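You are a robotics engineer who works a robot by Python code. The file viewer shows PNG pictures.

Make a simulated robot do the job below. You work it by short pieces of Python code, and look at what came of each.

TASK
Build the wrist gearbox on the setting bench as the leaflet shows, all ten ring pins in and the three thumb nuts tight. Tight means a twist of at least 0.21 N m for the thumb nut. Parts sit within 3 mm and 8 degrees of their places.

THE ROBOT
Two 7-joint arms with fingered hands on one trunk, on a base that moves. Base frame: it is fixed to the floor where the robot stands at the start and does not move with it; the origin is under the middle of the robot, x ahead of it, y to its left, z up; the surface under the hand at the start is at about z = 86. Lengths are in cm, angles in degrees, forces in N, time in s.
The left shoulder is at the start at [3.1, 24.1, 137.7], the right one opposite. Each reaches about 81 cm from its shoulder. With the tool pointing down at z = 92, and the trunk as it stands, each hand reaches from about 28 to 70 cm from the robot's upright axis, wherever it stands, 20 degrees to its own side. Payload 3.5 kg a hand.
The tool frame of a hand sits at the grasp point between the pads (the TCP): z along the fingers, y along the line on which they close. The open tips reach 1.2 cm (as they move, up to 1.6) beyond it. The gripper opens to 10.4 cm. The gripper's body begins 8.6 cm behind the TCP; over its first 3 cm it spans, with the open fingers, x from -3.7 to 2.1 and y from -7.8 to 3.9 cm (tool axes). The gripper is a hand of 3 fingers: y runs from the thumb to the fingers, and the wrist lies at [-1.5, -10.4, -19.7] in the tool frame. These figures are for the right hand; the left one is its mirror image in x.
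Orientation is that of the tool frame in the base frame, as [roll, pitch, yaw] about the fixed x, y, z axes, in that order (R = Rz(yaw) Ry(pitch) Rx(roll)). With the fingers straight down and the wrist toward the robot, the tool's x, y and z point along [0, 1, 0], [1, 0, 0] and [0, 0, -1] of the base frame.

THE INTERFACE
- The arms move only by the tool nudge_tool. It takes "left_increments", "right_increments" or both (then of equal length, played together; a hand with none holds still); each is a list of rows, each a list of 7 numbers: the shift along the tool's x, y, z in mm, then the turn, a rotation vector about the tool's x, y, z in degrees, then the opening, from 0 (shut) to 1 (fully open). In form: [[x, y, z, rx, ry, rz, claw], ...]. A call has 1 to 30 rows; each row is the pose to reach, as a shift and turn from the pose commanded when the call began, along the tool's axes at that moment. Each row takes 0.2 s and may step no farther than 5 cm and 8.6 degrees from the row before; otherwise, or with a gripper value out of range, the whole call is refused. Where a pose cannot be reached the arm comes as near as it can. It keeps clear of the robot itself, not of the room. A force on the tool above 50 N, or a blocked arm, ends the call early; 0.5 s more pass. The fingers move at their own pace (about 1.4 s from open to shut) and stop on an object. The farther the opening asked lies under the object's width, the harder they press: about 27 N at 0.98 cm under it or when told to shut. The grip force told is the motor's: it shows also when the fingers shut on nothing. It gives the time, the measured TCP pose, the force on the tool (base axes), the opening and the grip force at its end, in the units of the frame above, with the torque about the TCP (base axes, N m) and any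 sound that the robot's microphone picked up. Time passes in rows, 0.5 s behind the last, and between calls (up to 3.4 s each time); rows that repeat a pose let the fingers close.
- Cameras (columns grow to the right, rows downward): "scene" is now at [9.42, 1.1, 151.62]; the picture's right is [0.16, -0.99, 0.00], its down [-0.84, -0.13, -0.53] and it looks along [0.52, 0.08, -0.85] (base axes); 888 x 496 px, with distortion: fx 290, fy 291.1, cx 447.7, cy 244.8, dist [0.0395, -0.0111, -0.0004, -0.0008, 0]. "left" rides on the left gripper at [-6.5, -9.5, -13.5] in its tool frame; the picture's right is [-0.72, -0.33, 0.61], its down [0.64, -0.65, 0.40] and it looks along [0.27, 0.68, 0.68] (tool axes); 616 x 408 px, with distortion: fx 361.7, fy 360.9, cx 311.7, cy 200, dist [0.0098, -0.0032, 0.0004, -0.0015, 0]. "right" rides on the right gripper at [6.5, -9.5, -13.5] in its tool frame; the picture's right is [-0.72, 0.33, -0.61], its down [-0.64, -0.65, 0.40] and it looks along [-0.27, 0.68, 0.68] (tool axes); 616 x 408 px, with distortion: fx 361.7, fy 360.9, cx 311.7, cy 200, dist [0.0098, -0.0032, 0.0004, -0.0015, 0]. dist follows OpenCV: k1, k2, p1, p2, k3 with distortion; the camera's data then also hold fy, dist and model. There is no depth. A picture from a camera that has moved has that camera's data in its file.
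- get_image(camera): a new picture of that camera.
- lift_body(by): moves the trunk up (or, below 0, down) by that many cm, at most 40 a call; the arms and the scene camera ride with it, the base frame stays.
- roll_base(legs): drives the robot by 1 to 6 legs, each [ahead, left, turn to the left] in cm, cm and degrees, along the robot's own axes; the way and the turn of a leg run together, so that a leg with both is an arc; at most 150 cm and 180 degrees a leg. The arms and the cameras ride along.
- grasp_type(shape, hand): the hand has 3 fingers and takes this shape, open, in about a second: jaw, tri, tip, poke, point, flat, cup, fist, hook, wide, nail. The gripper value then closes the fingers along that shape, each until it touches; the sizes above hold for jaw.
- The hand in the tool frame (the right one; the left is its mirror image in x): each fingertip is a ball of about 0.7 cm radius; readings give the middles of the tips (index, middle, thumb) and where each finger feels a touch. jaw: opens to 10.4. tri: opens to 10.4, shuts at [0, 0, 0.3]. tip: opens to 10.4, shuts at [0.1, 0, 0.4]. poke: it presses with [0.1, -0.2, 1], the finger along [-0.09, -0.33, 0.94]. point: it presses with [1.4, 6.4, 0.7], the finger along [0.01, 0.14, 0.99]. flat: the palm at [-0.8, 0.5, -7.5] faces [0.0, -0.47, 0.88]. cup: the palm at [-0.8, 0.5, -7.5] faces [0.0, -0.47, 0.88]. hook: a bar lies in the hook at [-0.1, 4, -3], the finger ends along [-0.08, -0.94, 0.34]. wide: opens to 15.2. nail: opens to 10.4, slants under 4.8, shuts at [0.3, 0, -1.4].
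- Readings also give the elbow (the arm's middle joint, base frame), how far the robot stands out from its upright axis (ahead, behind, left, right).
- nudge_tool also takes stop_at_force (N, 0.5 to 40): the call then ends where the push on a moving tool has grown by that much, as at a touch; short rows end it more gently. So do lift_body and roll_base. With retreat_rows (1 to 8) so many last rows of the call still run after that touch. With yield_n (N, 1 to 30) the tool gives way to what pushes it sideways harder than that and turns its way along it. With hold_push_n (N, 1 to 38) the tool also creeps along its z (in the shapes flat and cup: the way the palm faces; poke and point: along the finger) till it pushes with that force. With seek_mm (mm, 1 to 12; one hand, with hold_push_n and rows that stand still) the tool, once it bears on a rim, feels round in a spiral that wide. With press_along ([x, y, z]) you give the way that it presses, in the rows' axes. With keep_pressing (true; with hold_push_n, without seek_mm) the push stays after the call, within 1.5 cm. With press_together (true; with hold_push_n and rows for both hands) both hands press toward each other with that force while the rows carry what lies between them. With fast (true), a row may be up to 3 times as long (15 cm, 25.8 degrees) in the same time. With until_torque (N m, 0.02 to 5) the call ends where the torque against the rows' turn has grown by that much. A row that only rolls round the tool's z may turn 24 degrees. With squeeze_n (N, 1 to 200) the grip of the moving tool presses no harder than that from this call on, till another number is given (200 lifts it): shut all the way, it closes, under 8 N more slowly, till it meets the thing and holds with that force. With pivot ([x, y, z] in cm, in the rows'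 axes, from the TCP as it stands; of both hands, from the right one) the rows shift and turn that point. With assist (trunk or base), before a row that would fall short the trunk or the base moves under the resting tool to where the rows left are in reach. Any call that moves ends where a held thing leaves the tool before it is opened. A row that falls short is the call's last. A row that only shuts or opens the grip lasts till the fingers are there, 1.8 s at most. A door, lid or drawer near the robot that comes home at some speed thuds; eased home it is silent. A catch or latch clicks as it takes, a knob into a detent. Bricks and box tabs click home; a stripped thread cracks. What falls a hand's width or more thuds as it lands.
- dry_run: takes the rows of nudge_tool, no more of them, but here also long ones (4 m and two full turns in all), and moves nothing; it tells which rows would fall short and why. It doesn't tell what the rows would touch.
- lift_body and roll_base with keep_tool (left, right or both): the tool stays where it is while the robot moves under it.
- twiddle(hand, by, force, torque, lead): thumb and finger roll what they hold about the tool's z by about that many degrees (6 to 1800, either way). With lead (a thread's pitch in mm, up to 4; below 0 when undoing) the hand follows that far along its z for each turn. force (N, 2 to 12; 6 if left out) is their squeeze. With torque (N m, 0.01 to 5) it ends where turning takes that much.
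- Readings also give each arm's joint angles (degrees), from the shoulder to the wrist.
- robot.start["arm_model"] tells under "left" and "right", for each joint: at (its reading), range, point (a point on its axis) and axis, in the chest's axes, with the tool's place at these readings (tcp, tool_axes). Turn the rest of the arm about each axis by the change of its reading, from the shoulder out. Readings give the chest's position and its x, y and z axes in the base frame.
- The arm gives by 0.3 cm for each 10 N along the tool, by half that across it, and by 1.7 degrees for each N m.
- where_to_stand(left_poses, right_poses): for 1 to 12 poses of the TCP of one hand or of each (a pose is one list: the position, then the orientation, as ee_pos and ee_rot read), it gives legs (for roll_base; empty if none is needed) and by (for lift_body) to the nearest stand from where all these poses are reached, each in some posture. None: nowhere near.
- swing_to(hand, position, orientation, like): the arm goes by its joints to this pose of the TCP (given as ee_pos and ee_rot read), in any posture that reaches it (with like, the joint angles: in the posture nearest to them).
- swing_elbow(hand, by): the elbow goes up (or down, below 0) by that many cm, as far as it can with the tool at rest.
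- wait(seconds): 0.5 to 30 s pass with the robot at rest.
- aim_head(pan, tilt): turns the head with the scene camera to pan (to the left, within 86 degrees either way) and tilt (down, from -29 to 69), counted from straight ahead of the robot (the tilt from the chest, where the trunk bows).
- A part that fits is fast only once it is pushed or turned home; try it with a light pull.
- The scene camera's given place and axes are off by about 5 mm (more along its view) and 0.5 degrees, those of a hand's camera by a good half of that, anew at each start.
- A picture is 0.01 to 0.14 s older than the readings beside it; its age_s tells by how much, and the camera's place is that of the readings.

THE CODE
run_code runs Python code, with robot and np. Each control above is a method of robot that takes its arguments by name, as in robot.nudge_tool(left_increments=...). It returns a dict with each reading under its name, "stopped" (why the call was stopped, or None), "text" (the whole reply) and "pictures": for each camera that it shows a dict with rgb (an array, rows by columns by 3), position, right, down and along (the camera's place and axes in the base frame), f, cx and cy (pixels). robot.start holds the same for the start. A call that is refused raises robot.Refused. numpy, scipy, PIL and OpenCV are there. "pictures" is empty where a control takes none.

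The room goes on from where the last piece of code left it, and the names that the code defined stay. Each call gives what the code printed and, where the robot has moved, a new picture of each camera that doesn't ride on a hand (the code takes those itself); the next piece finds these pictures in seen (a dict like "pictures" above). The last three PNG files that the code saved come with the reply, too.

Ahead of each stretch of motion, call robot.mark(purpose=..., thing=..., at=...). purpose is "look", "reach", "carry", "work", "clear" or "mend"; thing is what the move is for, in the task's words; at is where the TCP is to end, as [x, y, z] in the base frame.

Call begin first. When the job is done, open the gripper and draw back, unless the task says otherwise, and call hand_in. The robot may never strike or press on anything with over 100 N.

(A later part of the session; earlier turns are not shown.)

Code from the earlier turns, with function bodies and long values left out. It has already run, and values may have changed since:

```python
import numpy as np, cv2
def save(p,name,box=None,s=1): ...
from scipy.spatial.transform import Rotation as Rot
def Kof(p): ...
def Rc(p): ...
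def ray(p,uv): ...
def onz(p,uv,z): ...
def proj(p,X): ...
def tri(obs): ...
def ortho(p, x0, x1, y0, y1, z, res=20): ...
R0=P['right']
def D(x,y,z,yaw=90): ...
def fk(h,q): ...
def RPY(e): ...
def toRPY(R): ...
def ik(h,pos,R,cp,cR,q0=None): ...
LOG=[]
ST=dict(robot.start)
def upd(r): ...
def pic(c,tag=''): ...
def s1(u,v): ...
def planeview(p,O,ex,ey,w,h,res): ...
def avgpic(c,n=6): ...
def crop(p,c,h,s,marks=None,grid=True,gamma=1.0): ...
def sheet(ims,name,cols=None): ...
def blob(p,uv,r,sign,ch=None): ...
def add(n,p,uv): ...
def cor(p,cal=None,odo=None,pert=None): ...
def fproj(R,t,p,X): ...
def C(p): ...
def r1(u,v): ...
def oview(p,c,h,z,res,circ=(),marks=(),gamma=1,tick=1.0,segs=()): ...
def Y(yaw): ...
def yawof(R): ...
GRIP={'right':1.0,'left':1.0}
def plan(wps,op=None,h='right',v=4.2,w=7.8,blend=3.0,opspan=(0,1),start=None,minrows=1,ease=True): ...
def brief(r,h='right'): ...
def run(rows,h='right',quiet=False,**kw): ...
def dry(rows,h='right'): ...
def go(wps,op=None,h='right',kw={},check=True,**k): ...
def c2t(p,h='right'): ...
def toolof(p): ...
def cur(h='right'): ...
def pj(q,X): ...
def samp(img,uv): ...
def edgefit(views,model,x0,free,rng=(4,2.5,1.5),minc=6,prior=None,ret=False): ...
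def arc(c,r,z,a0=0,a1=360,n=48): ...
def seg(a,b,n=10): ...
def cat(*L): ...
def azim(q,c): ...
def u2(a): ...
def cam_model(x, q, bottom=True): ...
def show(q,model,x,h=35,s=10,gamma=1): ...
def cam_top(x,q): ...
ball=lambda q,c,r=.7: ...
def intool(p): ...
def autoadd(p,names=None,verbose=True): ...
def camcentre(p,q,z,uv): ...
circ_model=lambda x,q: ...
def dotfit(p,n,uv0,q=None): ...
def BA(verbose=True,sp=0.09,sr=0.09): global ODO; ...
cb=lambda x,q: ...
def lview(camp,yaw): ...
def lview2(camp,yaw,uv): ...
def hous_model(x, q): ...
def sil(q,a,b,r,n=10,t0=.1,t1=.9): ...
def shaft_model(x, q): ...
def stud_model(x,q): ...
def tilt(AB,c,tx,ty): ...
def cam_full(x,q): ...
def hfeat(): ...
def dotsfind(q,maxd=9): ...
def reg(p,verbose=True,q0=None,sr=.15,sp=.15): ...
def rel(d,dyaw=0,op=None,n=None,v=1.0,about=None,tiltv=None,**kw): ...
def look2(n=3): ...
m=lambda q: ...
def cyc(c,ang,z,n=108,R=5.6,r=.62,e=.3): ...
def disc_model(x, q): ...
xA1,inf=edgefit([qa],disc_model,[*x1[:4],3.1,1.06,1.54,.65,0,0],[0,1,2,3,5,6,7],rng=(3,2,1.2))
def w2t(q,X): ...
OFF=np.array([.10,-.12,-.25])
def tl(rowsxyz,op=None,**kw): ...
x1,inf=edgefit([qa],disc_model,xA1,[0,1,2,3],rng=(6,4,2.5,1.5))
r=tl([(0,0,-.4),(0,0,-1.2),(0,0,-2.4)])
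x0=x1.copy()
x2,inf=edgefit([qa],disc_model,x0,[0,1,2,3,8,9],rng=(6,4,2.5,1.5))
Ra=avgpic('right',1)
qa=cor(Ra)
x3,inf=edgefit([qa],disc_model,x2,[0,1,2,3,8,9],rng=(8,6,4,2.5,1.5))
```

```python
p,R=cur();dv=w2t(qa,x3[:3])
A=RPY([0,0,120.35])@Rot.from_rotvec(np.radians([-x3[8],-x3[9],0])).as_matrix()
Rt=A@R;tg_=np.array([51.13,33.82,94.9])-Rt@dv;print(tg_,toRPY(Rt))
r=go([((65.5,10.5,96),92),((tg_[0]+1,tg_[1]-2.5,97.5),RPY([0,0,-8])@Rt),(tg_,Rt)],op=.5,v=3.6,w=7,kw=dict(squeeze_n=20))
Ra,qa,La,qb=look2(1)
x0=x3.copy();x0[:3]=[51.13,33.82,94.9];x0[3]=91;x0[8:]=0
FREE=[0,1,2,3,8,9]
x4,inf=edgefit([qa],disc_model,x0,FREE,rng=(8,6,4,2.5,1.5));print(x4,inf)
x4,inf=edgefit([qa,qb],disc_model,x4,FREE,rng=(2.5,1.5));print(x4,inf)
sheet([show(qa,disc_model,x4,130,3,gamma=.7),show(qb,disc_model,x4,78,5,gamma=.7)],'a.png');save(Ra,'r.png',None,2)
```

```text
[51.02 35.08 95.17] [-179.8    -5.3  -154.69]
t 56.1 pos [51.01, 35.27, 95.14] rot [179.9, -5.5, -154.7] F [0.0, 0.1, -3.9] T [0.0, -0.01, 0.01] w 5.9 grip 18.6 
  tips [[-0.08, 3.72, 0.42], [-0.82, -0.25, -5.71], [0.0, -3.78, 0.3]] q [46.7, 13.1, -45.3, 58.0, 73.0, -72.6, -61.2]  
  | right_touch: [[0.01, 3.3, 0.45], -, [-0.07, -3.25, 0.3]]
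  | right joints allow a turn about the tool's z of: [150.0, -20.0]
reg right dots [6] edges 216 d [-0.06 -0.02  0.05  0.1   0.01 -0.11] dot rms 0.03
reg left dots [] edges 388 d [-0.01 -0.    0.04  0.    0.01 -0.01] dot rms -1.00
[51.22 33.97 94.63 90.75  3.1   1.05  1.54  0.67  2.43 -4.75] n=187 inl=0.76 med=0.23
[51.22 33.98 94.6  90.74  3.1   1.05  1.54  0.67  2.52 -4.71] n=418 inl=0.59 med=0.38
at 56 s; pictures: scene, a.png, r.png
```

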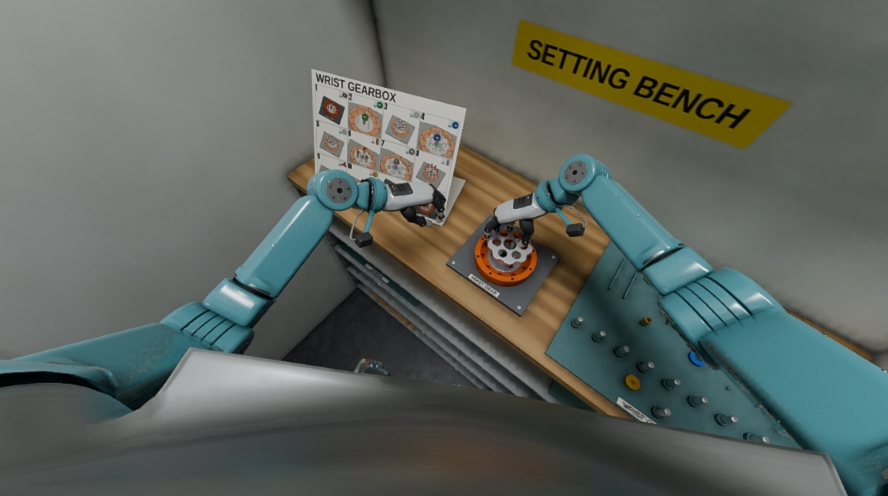

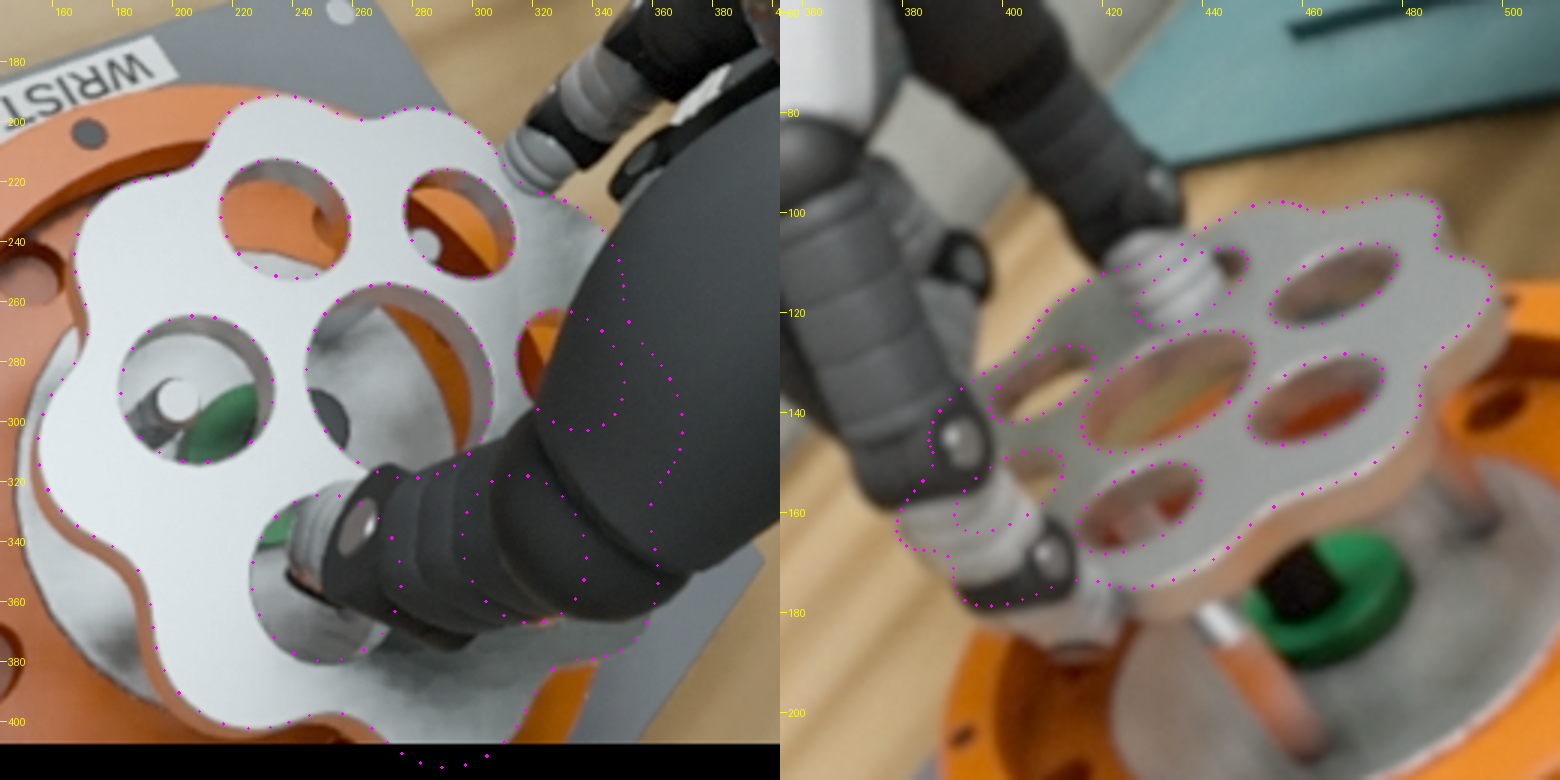

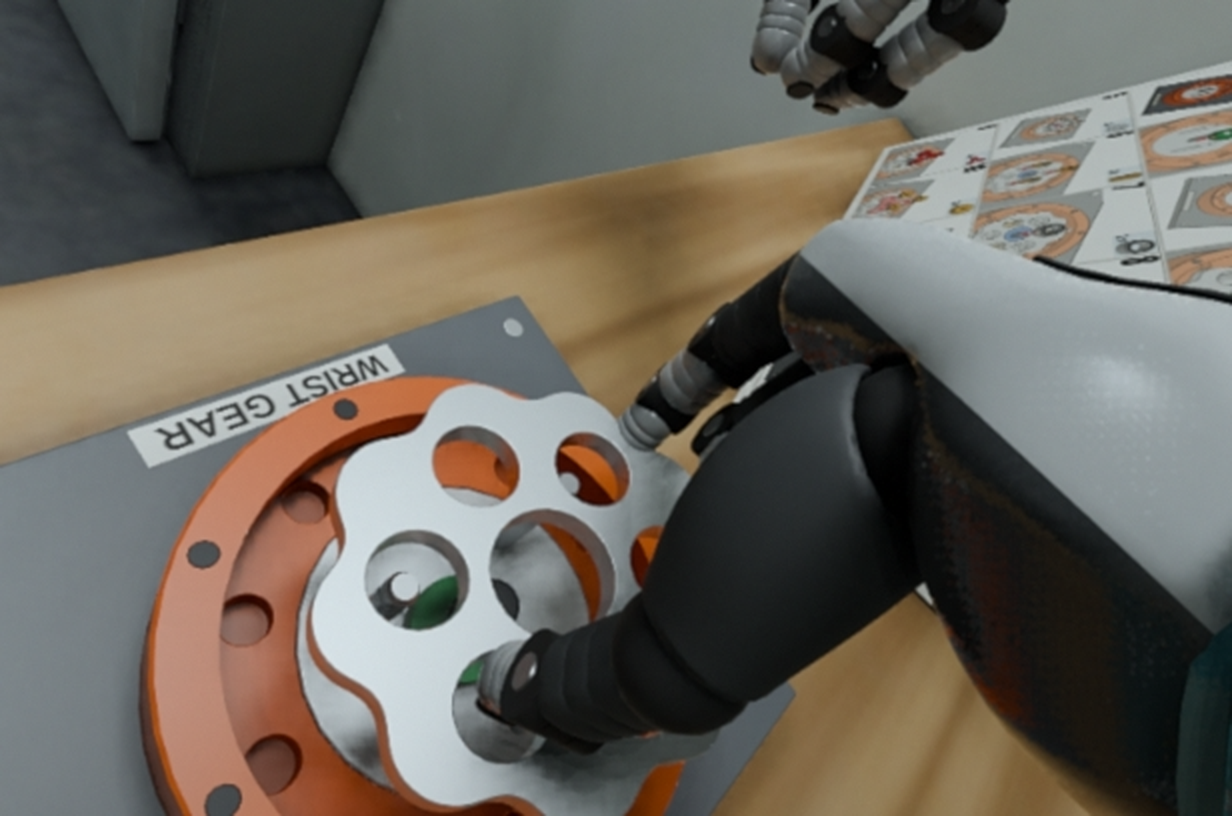

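```python
p,R=cur();ab=R@w2t(qa,x4[:3])
def relpath(ds,rvs,about=None,op=None,**kw):
    p,R=cur();ab=np.zeros(3) if about is None else np.array(about,float);rows=[]
    for d,rv in zip(ds,rvs):
        rv=np.array(rv,float);A=Rot.from_rotvec(np.radians(rv)).as_matrix()
        rows.append([float(x) for x in[*(R.T@(np.array(d,float)+ab-A@ab)*10),*(R.T@rv),GRIP['right'] if op is None else op]])
    return run(rows,**kw)
dxy=np.array([51.13,33.82])-x4[:2];rv=np.array([-x4[8]*1.3,-x4[9]*1.3,91.05-x4[3]])
zs=[-.4,-1,-1.7,-2.4,-3.1,-3.7,-4.05];fs=[.5,1,1,1,1,1,1]
r=relpath([[*(dxy*f),z] for z,f in zip(zs,fs)],[rv*f for f in fs],ab,stop_at_force=6)
Ra,qa,La,qb=look2(1)
x0=x4.copy();x0[:3]=[51.13,33.82,90.55];x0[3]=91;x0[8:]=0
x5,inf=edgefit([qa],disc_model,x0,FREE,rng=(8,6,4,2.5,1.5));print(x5,inf)
x5,inf=edgefit([qa,qb],disc_model,x5,FREE,rng=(2.5,1.5));print(x5,inf)
sheet([show(qa,disc_model,x5,130,3,gamma=.7),show(qb,disc_model,x5,78,5,gamma=.7)],'a.png')
```

```text
t 58.2 pos [50.96, 34.8, 91.01] rot [-179.7, -12.5, -154.4] F [0.6, 1.1, -3.6] T [0.03, 0.0, -0.05] w 5.95 grip 19.9 
  tips [[0.0, 3.72, 0.4], [-0.82, -0.25, -5.71], [0.03, -3.79, 0.34]] q [52.7, 3.6, -44.0, 29.3, 76.6, -73.2, -75.7]  
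  | right_touch: [[0.01, 3.31, 0.35], -, [0.05, -3.4, 0.35]]
  | right joints allow a turn about the tool's z of: [150.0, 0.0]
reg right dots [5, 6, 7] edges 230 d [ 0.   -0.06  0.03  0.32  0.03 -0.11] dot rms 0.04
reg left dots [] edges 372 d [-0.    0.01  0.05 -0.    0.01 -0.01] dot rms -1.00
[51.25 33.57 90.62 91.74  3.1   1.05  1.54  0.67  0.18  0.27] n=177 inl=0.76 med=0.25
[51.24 33.57 90.63 91.65  3.1   1.05  1.54  0.67  0.32 -0.11] n=375 inl=0.59 med=0.35
at 58 s; pictures: scene, a.png
```

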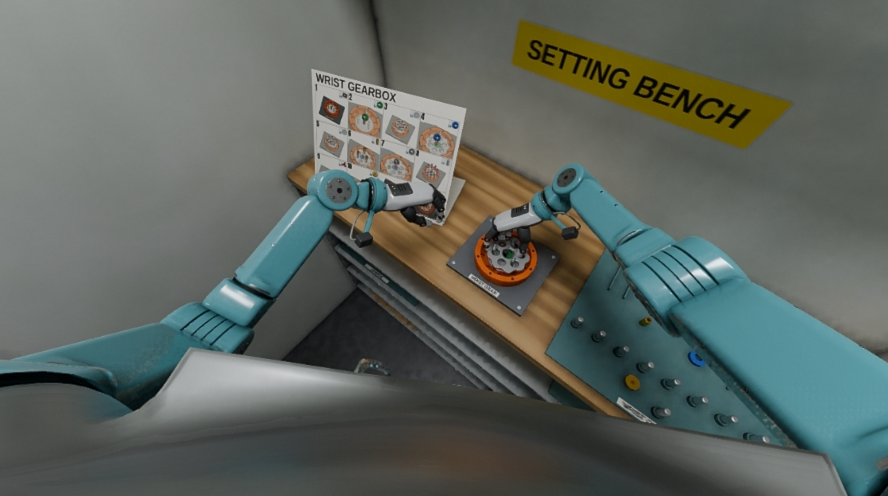

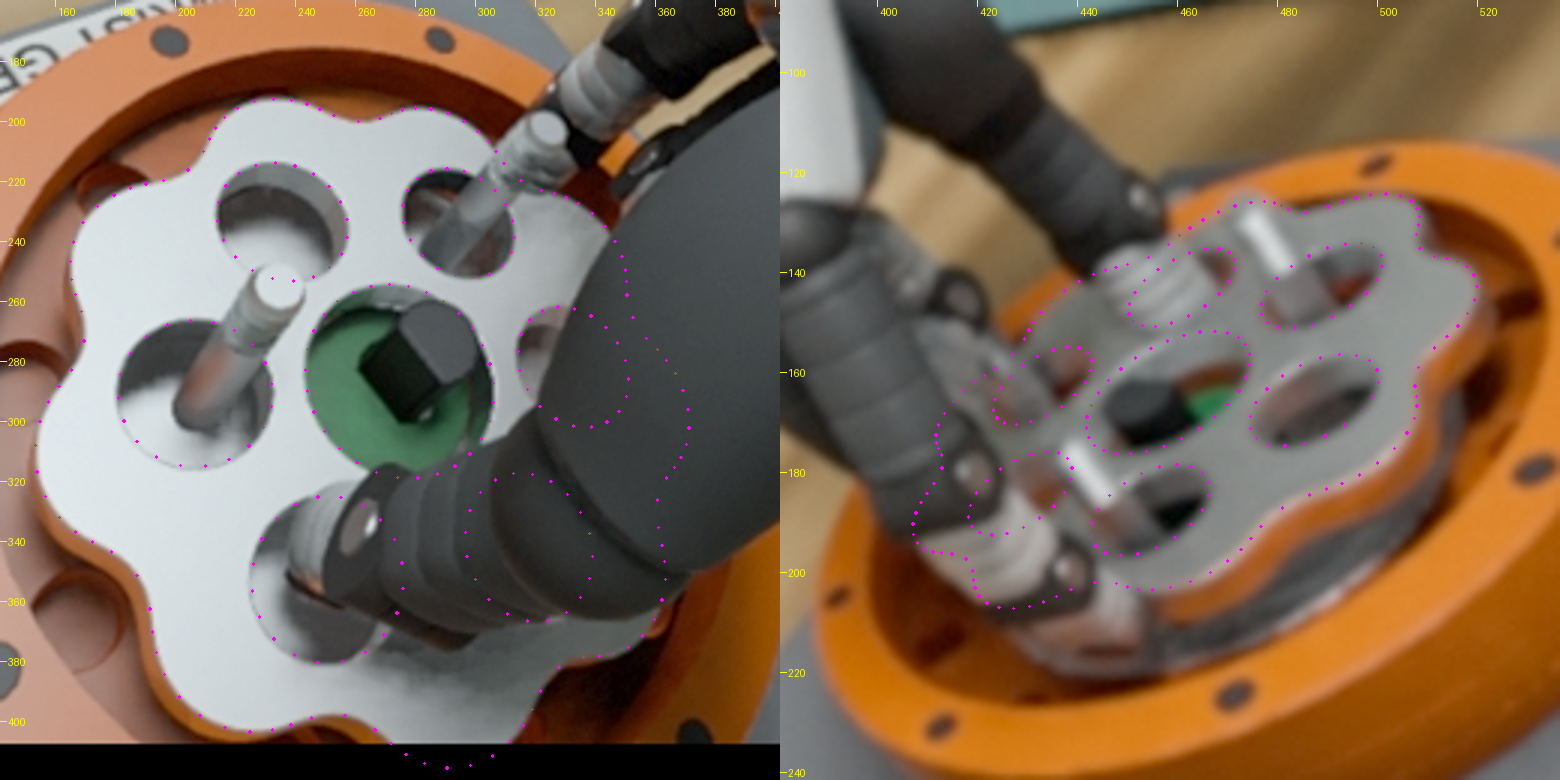

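```python
p,R=cur()
print(robot.dry_run(right_increments=[[*map(float,R.T@np.array([-.11,.25,-1.4])*10),0,0,0,.5]])['text'])
r=relpath([[-.11,.25,-.15],[-.11,.25,-.25]],[[0,0,-.6]]*2,R@w2t(qa,x5[:3]))
Ra,qa,La,qb=look2(1)
x0=x5.copy();x0[:3]+=[-.11,.25,-.25]
x6,inf=edgefit([qa],disc_model,x0,FREE,rng=(5,2.5,1.5));print(x6,inf)
x6,inf=edgefit([qa,qb],disc_model,x6,FREE,rng=(2.5,1.5));print(x6,inf)
gm=lambda x,q:arc(x[:2],x[3],x[2],n=60)
xg_,inf=edgefit([qa],gm,[51.13,33.82,89.46,1.47],[0,1],rng=(2,1.2));print(xg_,inf)
sheet([crop(Ra,(275,285),50,8,np.vstack([pj(qa,gm([51.13,33.82,89.46,1.47],0)[0]),pj(qa,disc_model(x6,0)[0])]))],'a.png')
```

```text
every row is in reach
right fingertips at the last pose, as now bent (base frame): [[49.1, 38.5, 89.2], [52.8, 35.8, 95.1], [52.3, 31.7, 89.4]]
t 58.8 pos [50.83, 35.11, 90.87] rot [-179.2, -12.3, -154.9] F [0.1, -0.5, -3.3] T [0.04, 0.03, 0.04] w 5.94 grip 19.7 
  tips [[0.0, 3.72, 0.4], [-0.82, -0.25, -5.71], [0.03, -3.79, 0.34]] q [52.8, 3.0, -44.2, 28.8, 76.2, -72.4, -75.2]  
  | right_touch: [[-0.03, 3.29, 0.38], -, [0.17, -3.31, 0.25]]
  | right joints allow a turn about the tool's z of: [150.0, 0.0]
reg right dots [5, 6, 7] edges 218 d [-0.08 -0.09  0.11  0.21  0.05 -0.14] dot rms 0.06
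reg left dots [] edges 349 d [-0.01  0.    0.04 -0.01  0.01  0.  ] dot rms -1.00
[51.05 33.84 90.43 90.43  3.1   1.05  1.54  0.67 -0.34  0.27] n=173 inl=0.77 med=0.23
[51.05 33.83 90.44 90.37  3.1   1.05  1.54  0.67 -0.32 -0.25] n=353 inl=0.61 med=0.37
[51.17 33.89 89.46  1.47] n=28 inl=0.64 med=0.26
at 59 s; pictures: scene, a.png
```

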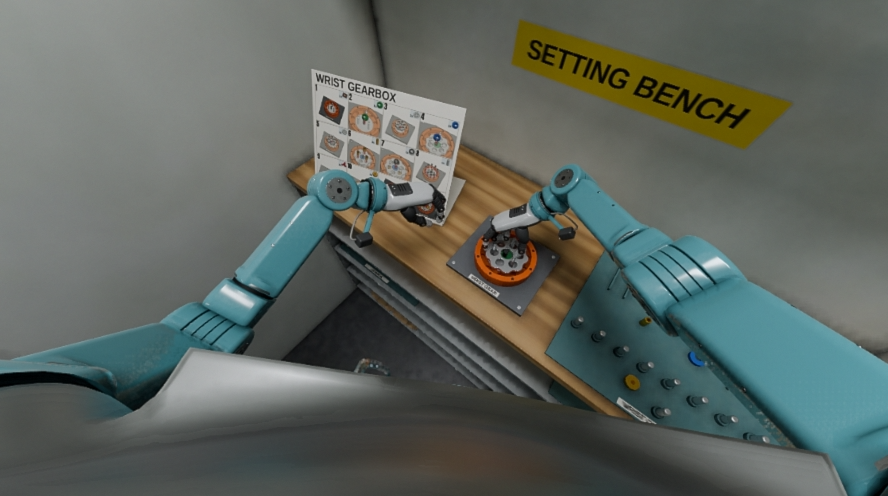

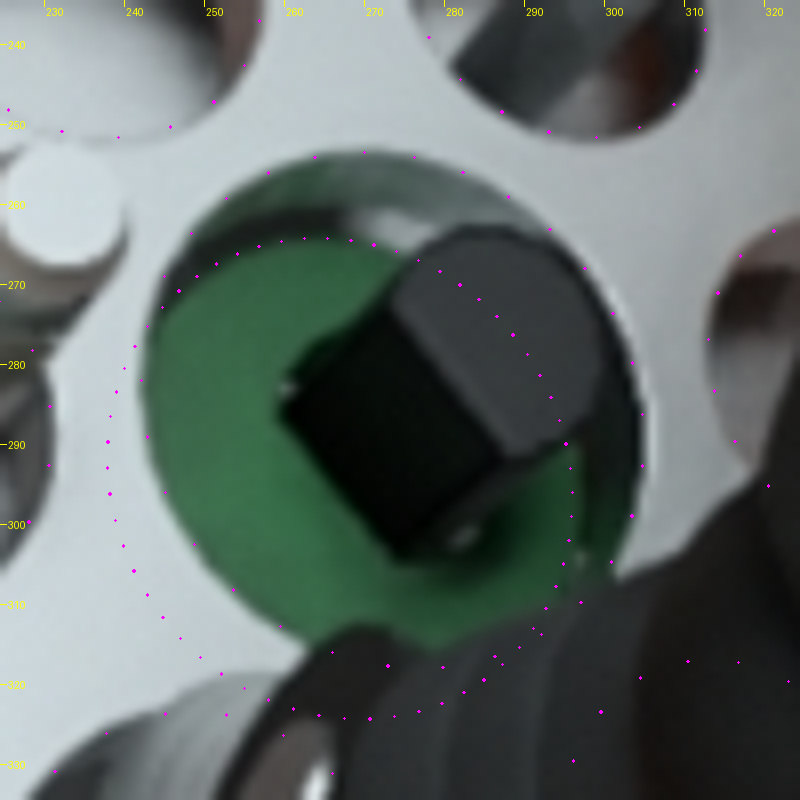

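```python
r=relpath([[.08,0,-.12],[.08,0,-.26],[.08,0,-.42],[.08,0,-.6],[.08,0,-.8],[.08,0,-1.0]],[[0,0,.4]]*6,R@w2t(qa,x6[:3]),stop_at_force=5)
Ra,qa,La,qb=look2(1)
x0=x6.copy();x0[:3]+=[.08,0,-.6]
x7,inf=edgefit([qa],disc_model,x0,FREE,rng=(6,4,2.5,1.5));print(x7,inf)
x7,inf=edgefit([qa,qb],disc_model,x7,FREE,rng=(2.5,1.5));print(x7,inf)
sheet([show(qa,disc_model,x7,130,3,gamma=.7),show(qb,disc_model,x7,78,5,gamma=.7)],'a.png')
```

```text
t 60.7 pos [50.98, 35.28, 90.22] rot [-179.6, -12.1, -155.0] F [-0.8, -0.4, -2.2] T [0.06, -0.03, 0.01] w 5.9 grip 17.8 
  tips [[0.14, 3.72, 0.4], [-0.82, -0.25, -5.71], [-0.04, -3.95, 0.27]] q [54.0, 1.2, -43.4, 23.3, 76.7, -71.4, -78.7] STOP stopped in row 6 (right hand): the force on the tool changed by as much as was asked; the commanded pose now lies on the row's line, as far along as the tool got
  | right_touch: [[0.11, 3.28, 0.47], -, [0.09, -3.38, 0.33]]
  | right joints allow a turn about the tool's z of: [150.0, 0.0]
  | stopped in row 6 (right hand): the force on the tool changed by as much as was asked; the commanded pose now lies on the row's line, as far along as the tool got
reg right dots [6, 7] edges 231 d [-0.04 -0.14  0.09  0.31  0.04 -0.1 ] dot rms 0.08
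reg left dots [] edges 355 d [-0.01 -0.    0.02 -0.02  0.01  0.01] dot rms -1.00
[51.18 33.92 89.78 91.92  3.1   1.05  1.54  0.67  0.25 -0.03] n=168 inl=0.72 med=0.27
[51.17 33.92 89.81 91.78  3.1   1.05  1.54  0.67  0.52 -1.08] n=357 inl=0.51 med=0.49
at 61 s; pictures: scene, a.png
```

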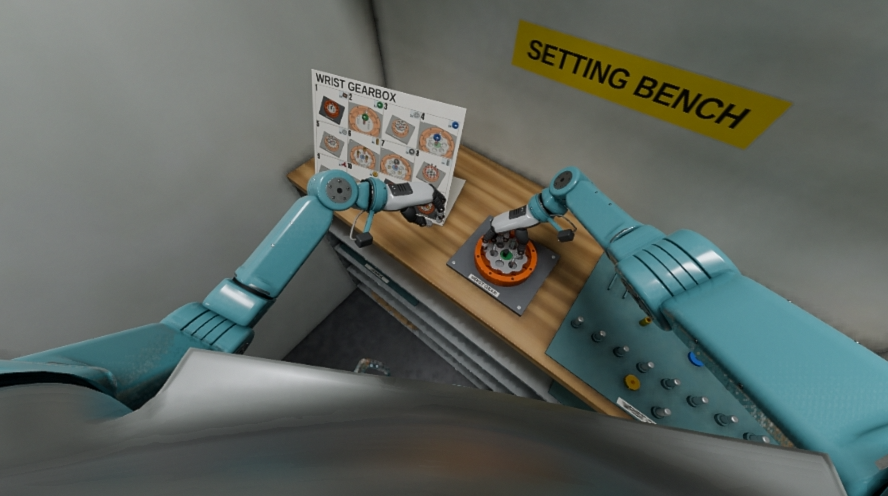

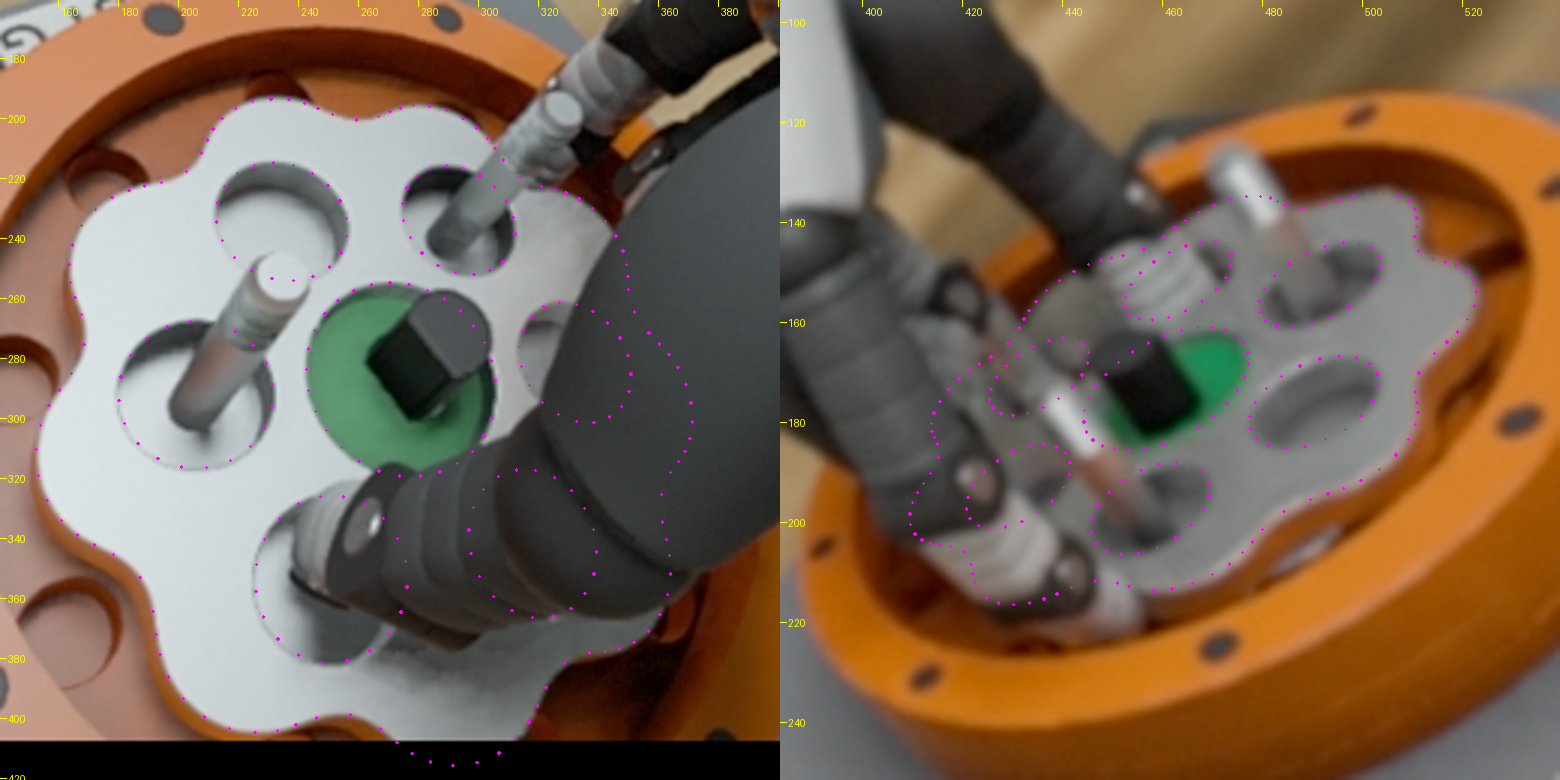

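```python
p,R=cur();ab=R@w2t(qa,x7[:3])
r=relpath([[0,-.03,0.02]],[[0,0,-.7]],ab,quiet=True)
robot.mark(purpose="clear",thing="first cycloid disc",at=[51,35.2,95.5])
r=relpath([[0,0,0],[0,0,0],[0,0,.3],[0,0,1.0],[0,0,2.6],[0,0,4.4],[0,0,5.3]],[[0,0,0]]*7,op=.683)
Ra,qa,La,qb=look2(2)
x0=x7.copy();x0[:3]=[51.14,33.85,89.45];x0[8:]=0
xD1,inf=edgefit([qa,qb],disc_model,x0,FREE,rng=(5,2.5,1.5));print(xD1,inf)
sheet([show(qa,disc_model,xD1,110,4,gamma=.7),show(qb,disc_model,xD1,73,6,gamma=.7)],'a.png')
```

```text
t 63.8 pos [50.91, 35.11, 95.5] rot [-179.5, -12.6, -155.5] F [0.6, 0.1, -0.7] T [0.01, 0.02, -0.01] w 7.23 grip 0.0 
  tips [[-0.02, 4.14, 0.51], [-0.86, -0.35, -4.72], [0.03, -4.39, 0.32]] q [51.0, 8.8, -43.6, 46.2, 74.9, -77.8, -63.1]  
  | right joints allow a turn about the tool's z of: [160.0, -10.0]
reg right dots [0, 6, 7] edges 263 d [-0.06 -0.06  0.03  0.22  0.05 -0.16] dot rms 0.05
reg left dots [] edges 390 d [-0.01 -0.    0.03 -0.02  0.01  0.01] dot rms -1.00
[51.11 33.92 89.45 91.31  3.1   1.05  1.54  0.67 -0.02 -1.43] n=403 inl=0.55 med=0.46
at 64 s; pictures: scene, a.png
```

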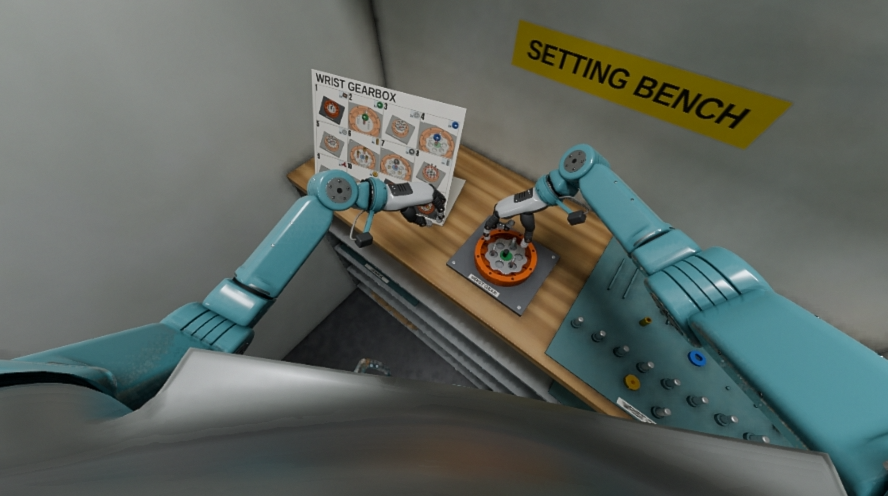

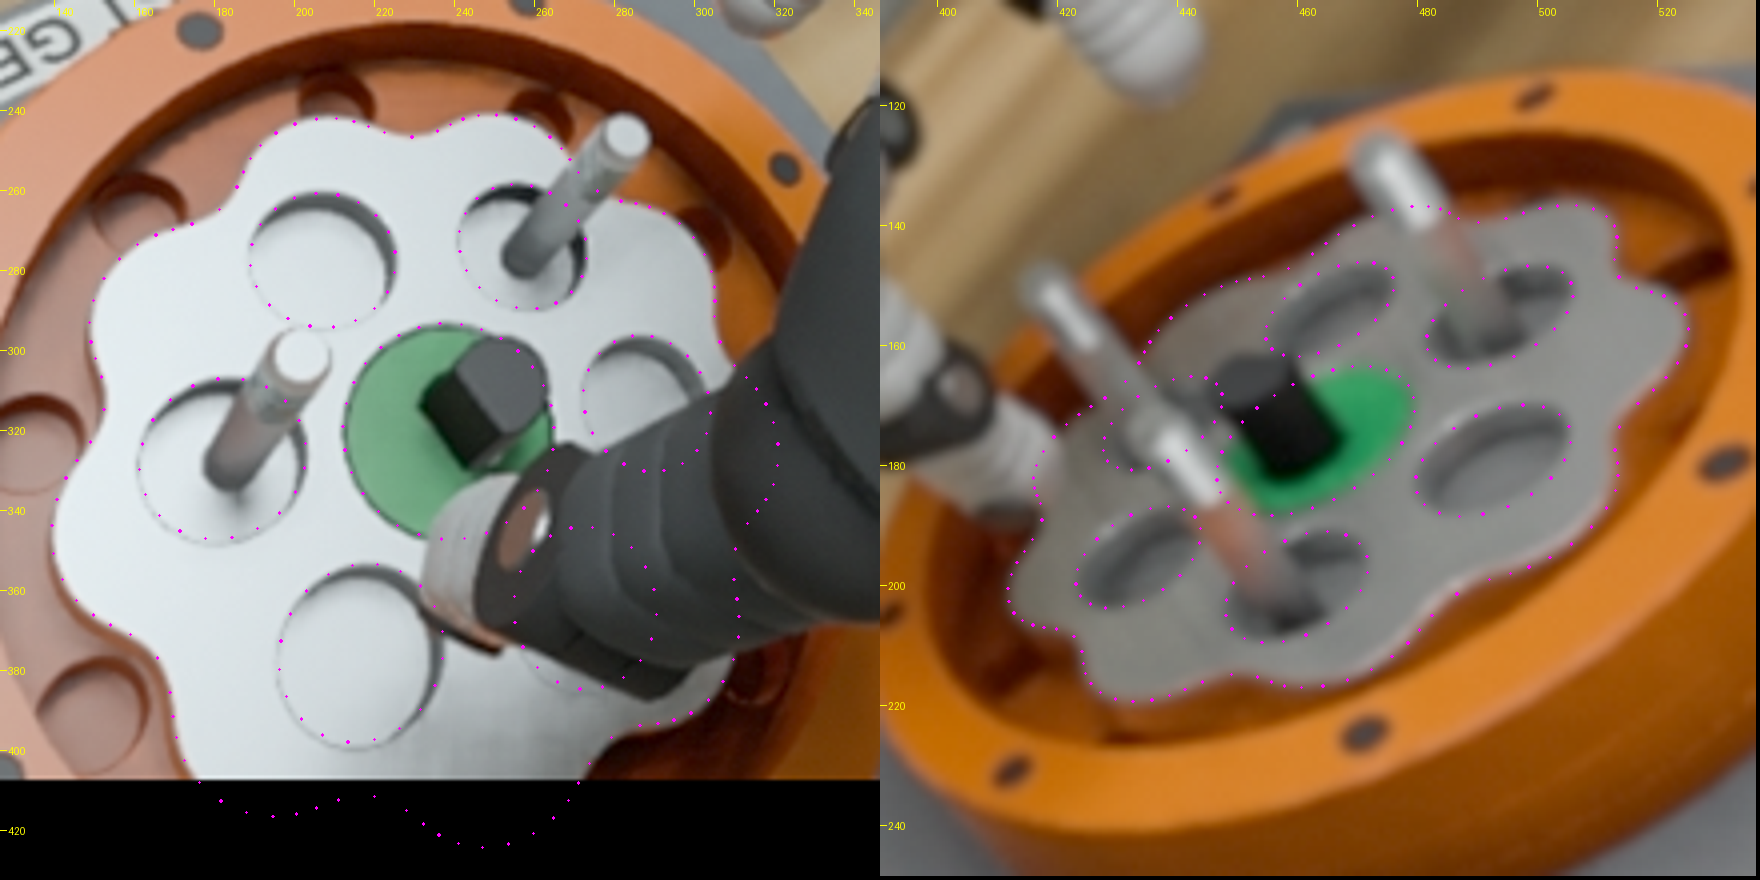

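```python
xl,inf=edgefit([qa],disc_model,x0,[0,1,2,3,8,9],rng=(3,2,1.5));print(xl,inf)
xl,inf=edgefit([qb],disc_model,x0,[0,1,3,8,9],rng=(3,2,1.5));print(xl,inf)
c0=onz(C(R0),(206,183.3),87.3)
xb,inf=edgefit([C(R0)],cam_top,[*c0,-10,1.46,-.3,.72,.49,.7],[0,1,3,4],rng=(3,2,1.2));print(xb,inf)
sheet([show(C(R0),cam_top,xb,20,15)],'a.png')
p,R=cur()
def reach(pos,R_,txt=''):
    R_=Y(R_) if np.isscalar(R_) else R_;p,R=cur()
    rv=np.degrees(Rot.from_matrix(R.T@R_).as_rotvec())
    t=robot.dry_run(right_increments=[[*map(float,R.T@(np.array(pos)-p)*10),*map(float,rv),GRIP['right']]])['text'].split('\n')[0];print(txt,pos,t)
for yw in (200,230,245,260): reach((56.6,-9.8,86.1),yw,yw)
reach((51.1,34.3,88.9),61,61)
cp=np.array(ST['chest position']);cR=np.array(ST['chest axes']).T
for yw in (200,230,260):
    q,e,pts=ik('right',(56.6,-9.8,86.1),Y(yw),cp,cR,ST['right_joint angles']);print(yw,q,e,pts[3])
q,e,pts=ik('right',(51.1,34.3,88.9),Y(61),cp,cR);print(q,e,pts[3])
```

```text
[51.11 33.93 89.37 91.22  3.1   1.05  1.54  0.67  1.02 -0.04] n=178 inl=0.65 med=0.25
[51.09 33.89 89.45 90.78  3.1   1.05  1.54  0.67 -1.35 -1.22] n=222 inl=0.54 med=0.47
[56.85 -9.8  87.3  -3.11  1.47 -0.3   0.72  0.49  0.7 ] n=104 inl=0.96 med=0.14
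200 (56.6, -9.8, 86.1) every row is in reach
230 (56.6, -9.8, 86.1) every row is in reach
245 (56.6, -9.8, 86.1) every row is in reach
260 (56.6, -9.8, 86.1) every row is in reach
61 (51.1, 34.3, 88.9) every row is in reach
200 [   8.86   50.59  -12.08   53.     95.2   -77.94 -114.49] 0.0017395519206442629 [ 36.73 -19.88 118.63]
230 [  27.08   48.23  -31.02   39.06   89.63  -90.24 -139.71] 0.0016232755422974925 [ 41.24 -15.56 119.64]
260 [  36.2    45.04  -45.07   35.97   80.99  -96.08 -160.61] 0.002705079747487205 [ 43.21 -12.53 120.13]
[ 28.1  -18.38 -24.2   54.18 -41.45 -86.36  92.41] 0.003991737476363116 [ 27.95  13.91 113.59]
at 64 s; pictures: scene, a.png
```

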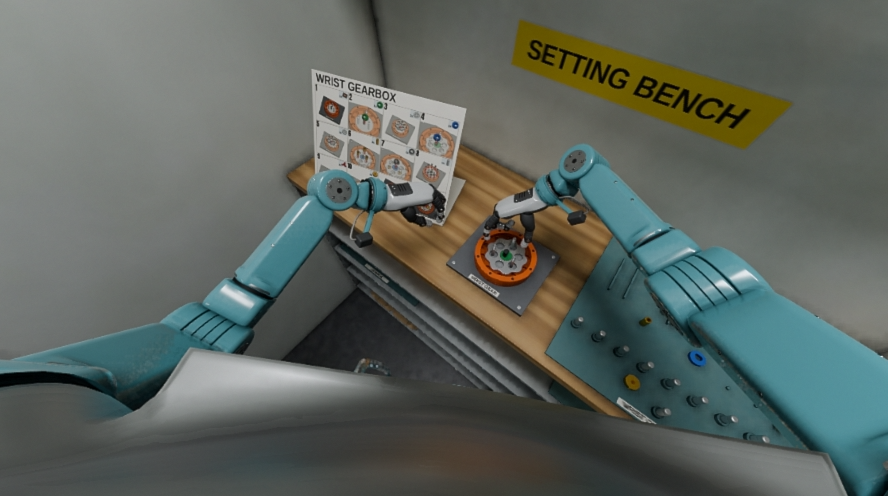

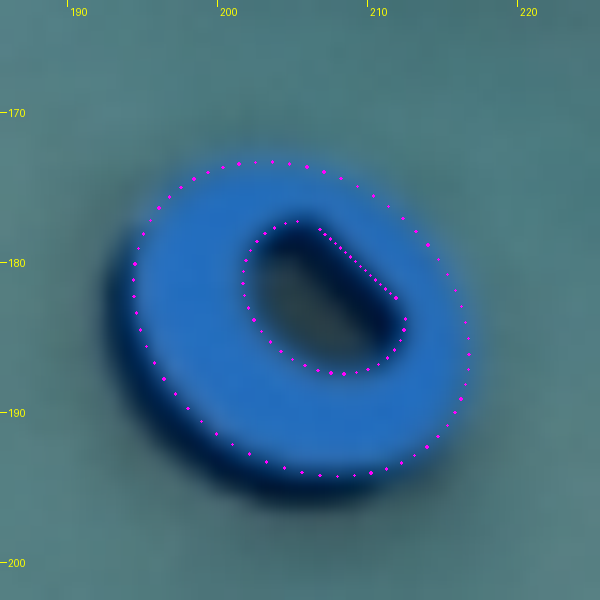

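```python
robot.mark(purpose="reach",thing="blue cam",at=[56.8,-9.7,86.2])
wp=[((54,27,97.5),210),((56.8,-7,95),262),((56.85,-9.65,89.3),267)]
t=dry(plan(wp+[((56.85,-9.65,86),267)],op=.385))
if 'would fall' not in t:
    r=upd(robot.grasp_type(shape="nail",hand="right"));GRIP['right']=1.0
    r=go(wp,op=.385,opspan=(0,.5))
    Ra=avgpic('right',2);qa=cor(Ra);print(toolof(Ra)[0])
    x1,inf=edgefit([qa],cam_top,xb,[0,1,3,4],rng=(8,5,3,1.5));print(x1,inf,w2t(qa,x1[:3])+OFF)
    sheet([show(qa,cam_top,x1,70,6,gamma=.7)],'a.png');save(Ra,'r.png',None,1.5)
```

```text
14 rows; every row is in reach
right fingertips at the last pose, as now bent (base frame): [[52.7, -9.4, 85.4], [57.2, -8.8, 90.5], [61.3, -9.9, 85.5]]
t 68.0 pos [56.87, -9.83, 89.19] rot [-180.0, 0.0, -92.8] F [-0.6, -0.4, 0.1] T [0.01, 0.0, 0.0] w 4.14 grip 0.2 
  tips [[0.18, 2.72, -1.43], [-0.92, -0.34, -4.67], [0.07, -2.8, -1.66]] q [34.7, 50.0, -44.9, 48.7, 80.6, -100.2, -158.7]  
  | right joints allow a turn about the tool's z of: [130.0, -20.0]
[56.85 -9.62 89.06]
[ 56.54 -10.13  87.3   -5.24   1.48  -0.3    0.72   0.49   0.7 ] n=97 inl=0.84 med=0.20 [0.63 0.17 1.51]
at 68 s; pictures: scene, a.png, r.png
```

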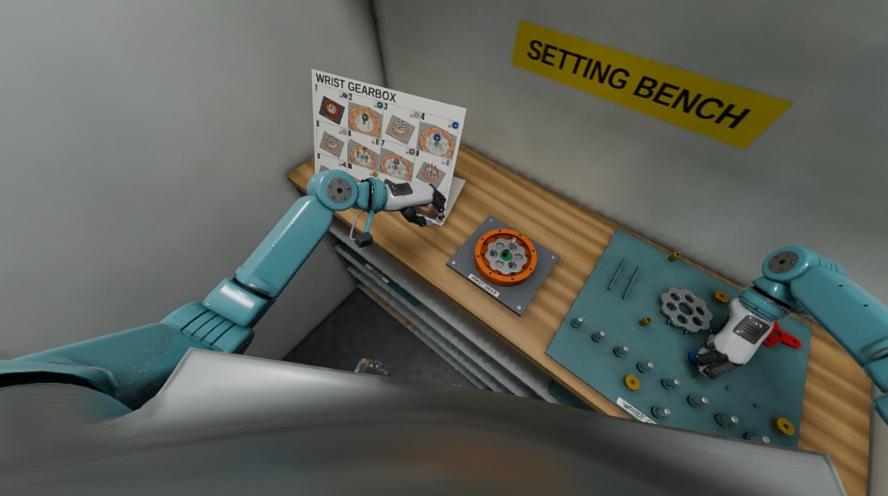

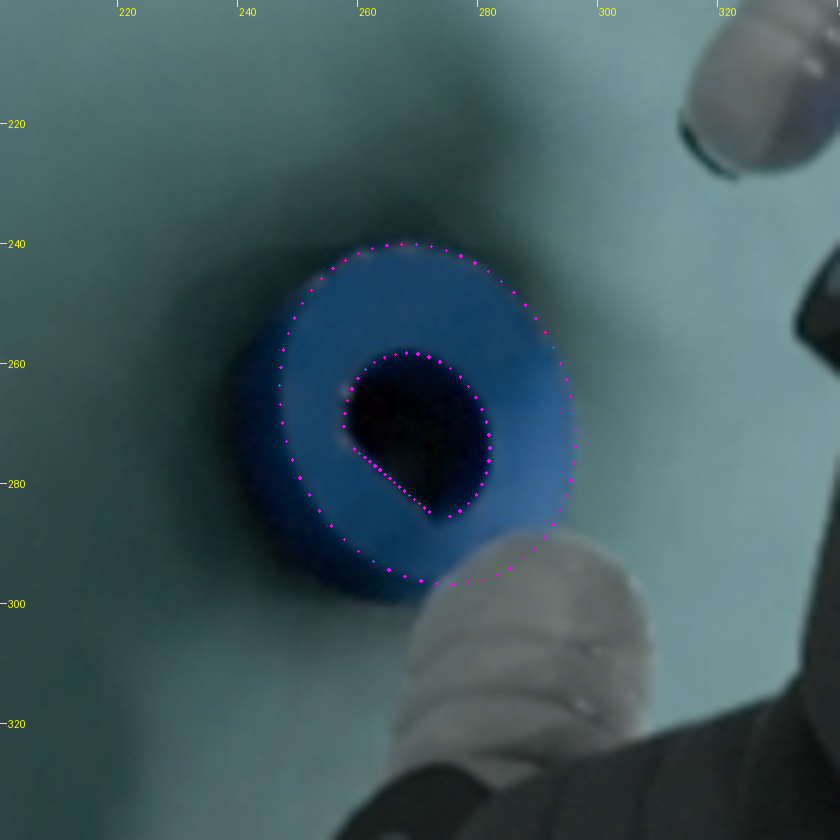

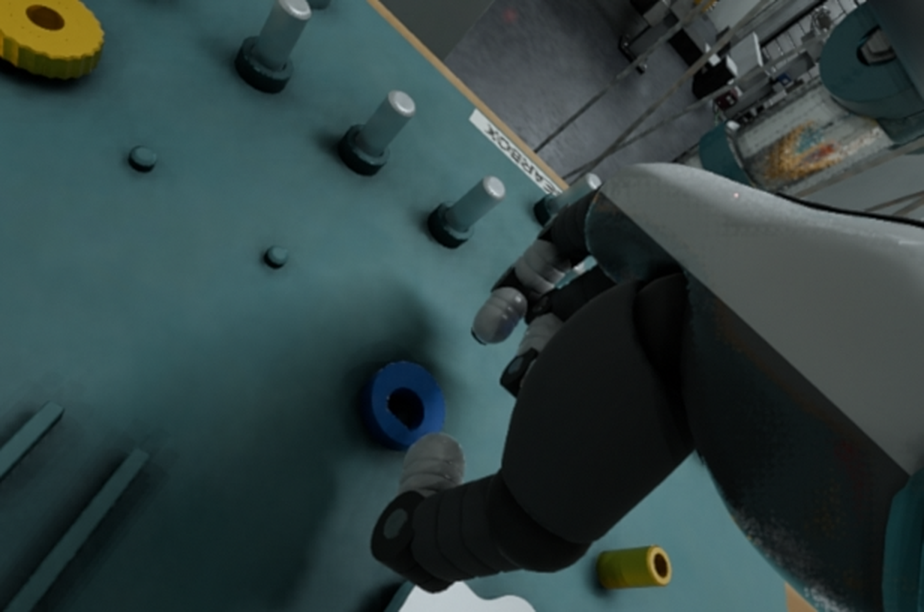

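```python
r=tl([(.3,.1,.6),(.47,.17,1.4),(.47,.17,2.0),(.47,.17,2.35),(.47,.17,2.65),(.47,.17,2.95),(.47,.17,3.25),(.47,.17,3.5)],stop_at_force=3)
Ra=avgpic('right',1);qa=cor(Ra);print(toolof(Ra)[0])
x2,inf=edgefit([qa],cam_top,x1,[0,1,3,4],rng=(8,5,3,1.5));print(x2,inf,w2t(qa,x2[:3])+OFF)
v=w2t(qa,x2[:3])+OFF
if r['stopped'] and abs(v[0]-.2)<.25 and v[2]<-1.1:
    r=run([[0,0,0,0,0,0,0.0]],squeeze_n=6,hold_push_n=3)
Rb=avgpic('right',1)
sheet([show(qa,cam_top,x2,60,6,gamma=.6),crop(Rb,(313,260),60,6,gamma=.6)],'a.png')
```

```text
t 70.4 pos [56.65, -10.27, 86.21] rot [-179.9, -0.1, -92.9] F [0.4, 0.3, 1.4] T [0.01, -0.02, 0.0] w 4.14 grip 0.0 
  tips [[0.18, 2.72, -1.43], [-0.92, -0.34, -4.67], [0.07, -2.8, -1.66]] q [36.3, 45.2, -46.2, 38.1, 77.9, -97.1, -164.6] STOP stopped in row 8 (right hand): the force on the tool changed by as much as was asked; the commanded pose now lies on the row's line, as far along as the tool got
  | right_touch: [[0.47, 2.46, -0.64], -, -]
  | right joints allow a turn about the tool's z of: [130.0, -10.0]
  | stopped in row 8 (right hand): the force on the tool changed by as much as was asked; the commanded pose now lies on the row's line, as far along as the tool got
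[ 56.79 -10.26  86.2 ]
[ 56.6  -10.31  87.3   -6.01   1.49  -0.3    0.72   0.49   0.7 ] n=100 inl=0.85 med=0.25 [ 0.16  0.07 -1.35]
t 72.5 pos [56.7, -10.27, 86.17] rot [-179.9, -0.1, -92.8] F [0.5, -0.7, 3.9] T [0.05, 0.02, 0.04] w 2.42 grip 6.1 
  tips [[0.14, 1.86, -1.36], [-0.91, -0.3, -5.55], [0.13, -2.14, -1.47]] q [36.5, 44.9, -46.2, 37.6, 77.8, -97.0, -164.9]  
  | right_touch: [[0.14, 1.39, -0.92], -, [-0.08, -1.57, -0.99]]
  | right joints allow a turn about the tool's z of: [130.0, -10.0]
at 72 s; pictures: scene, a.png
```

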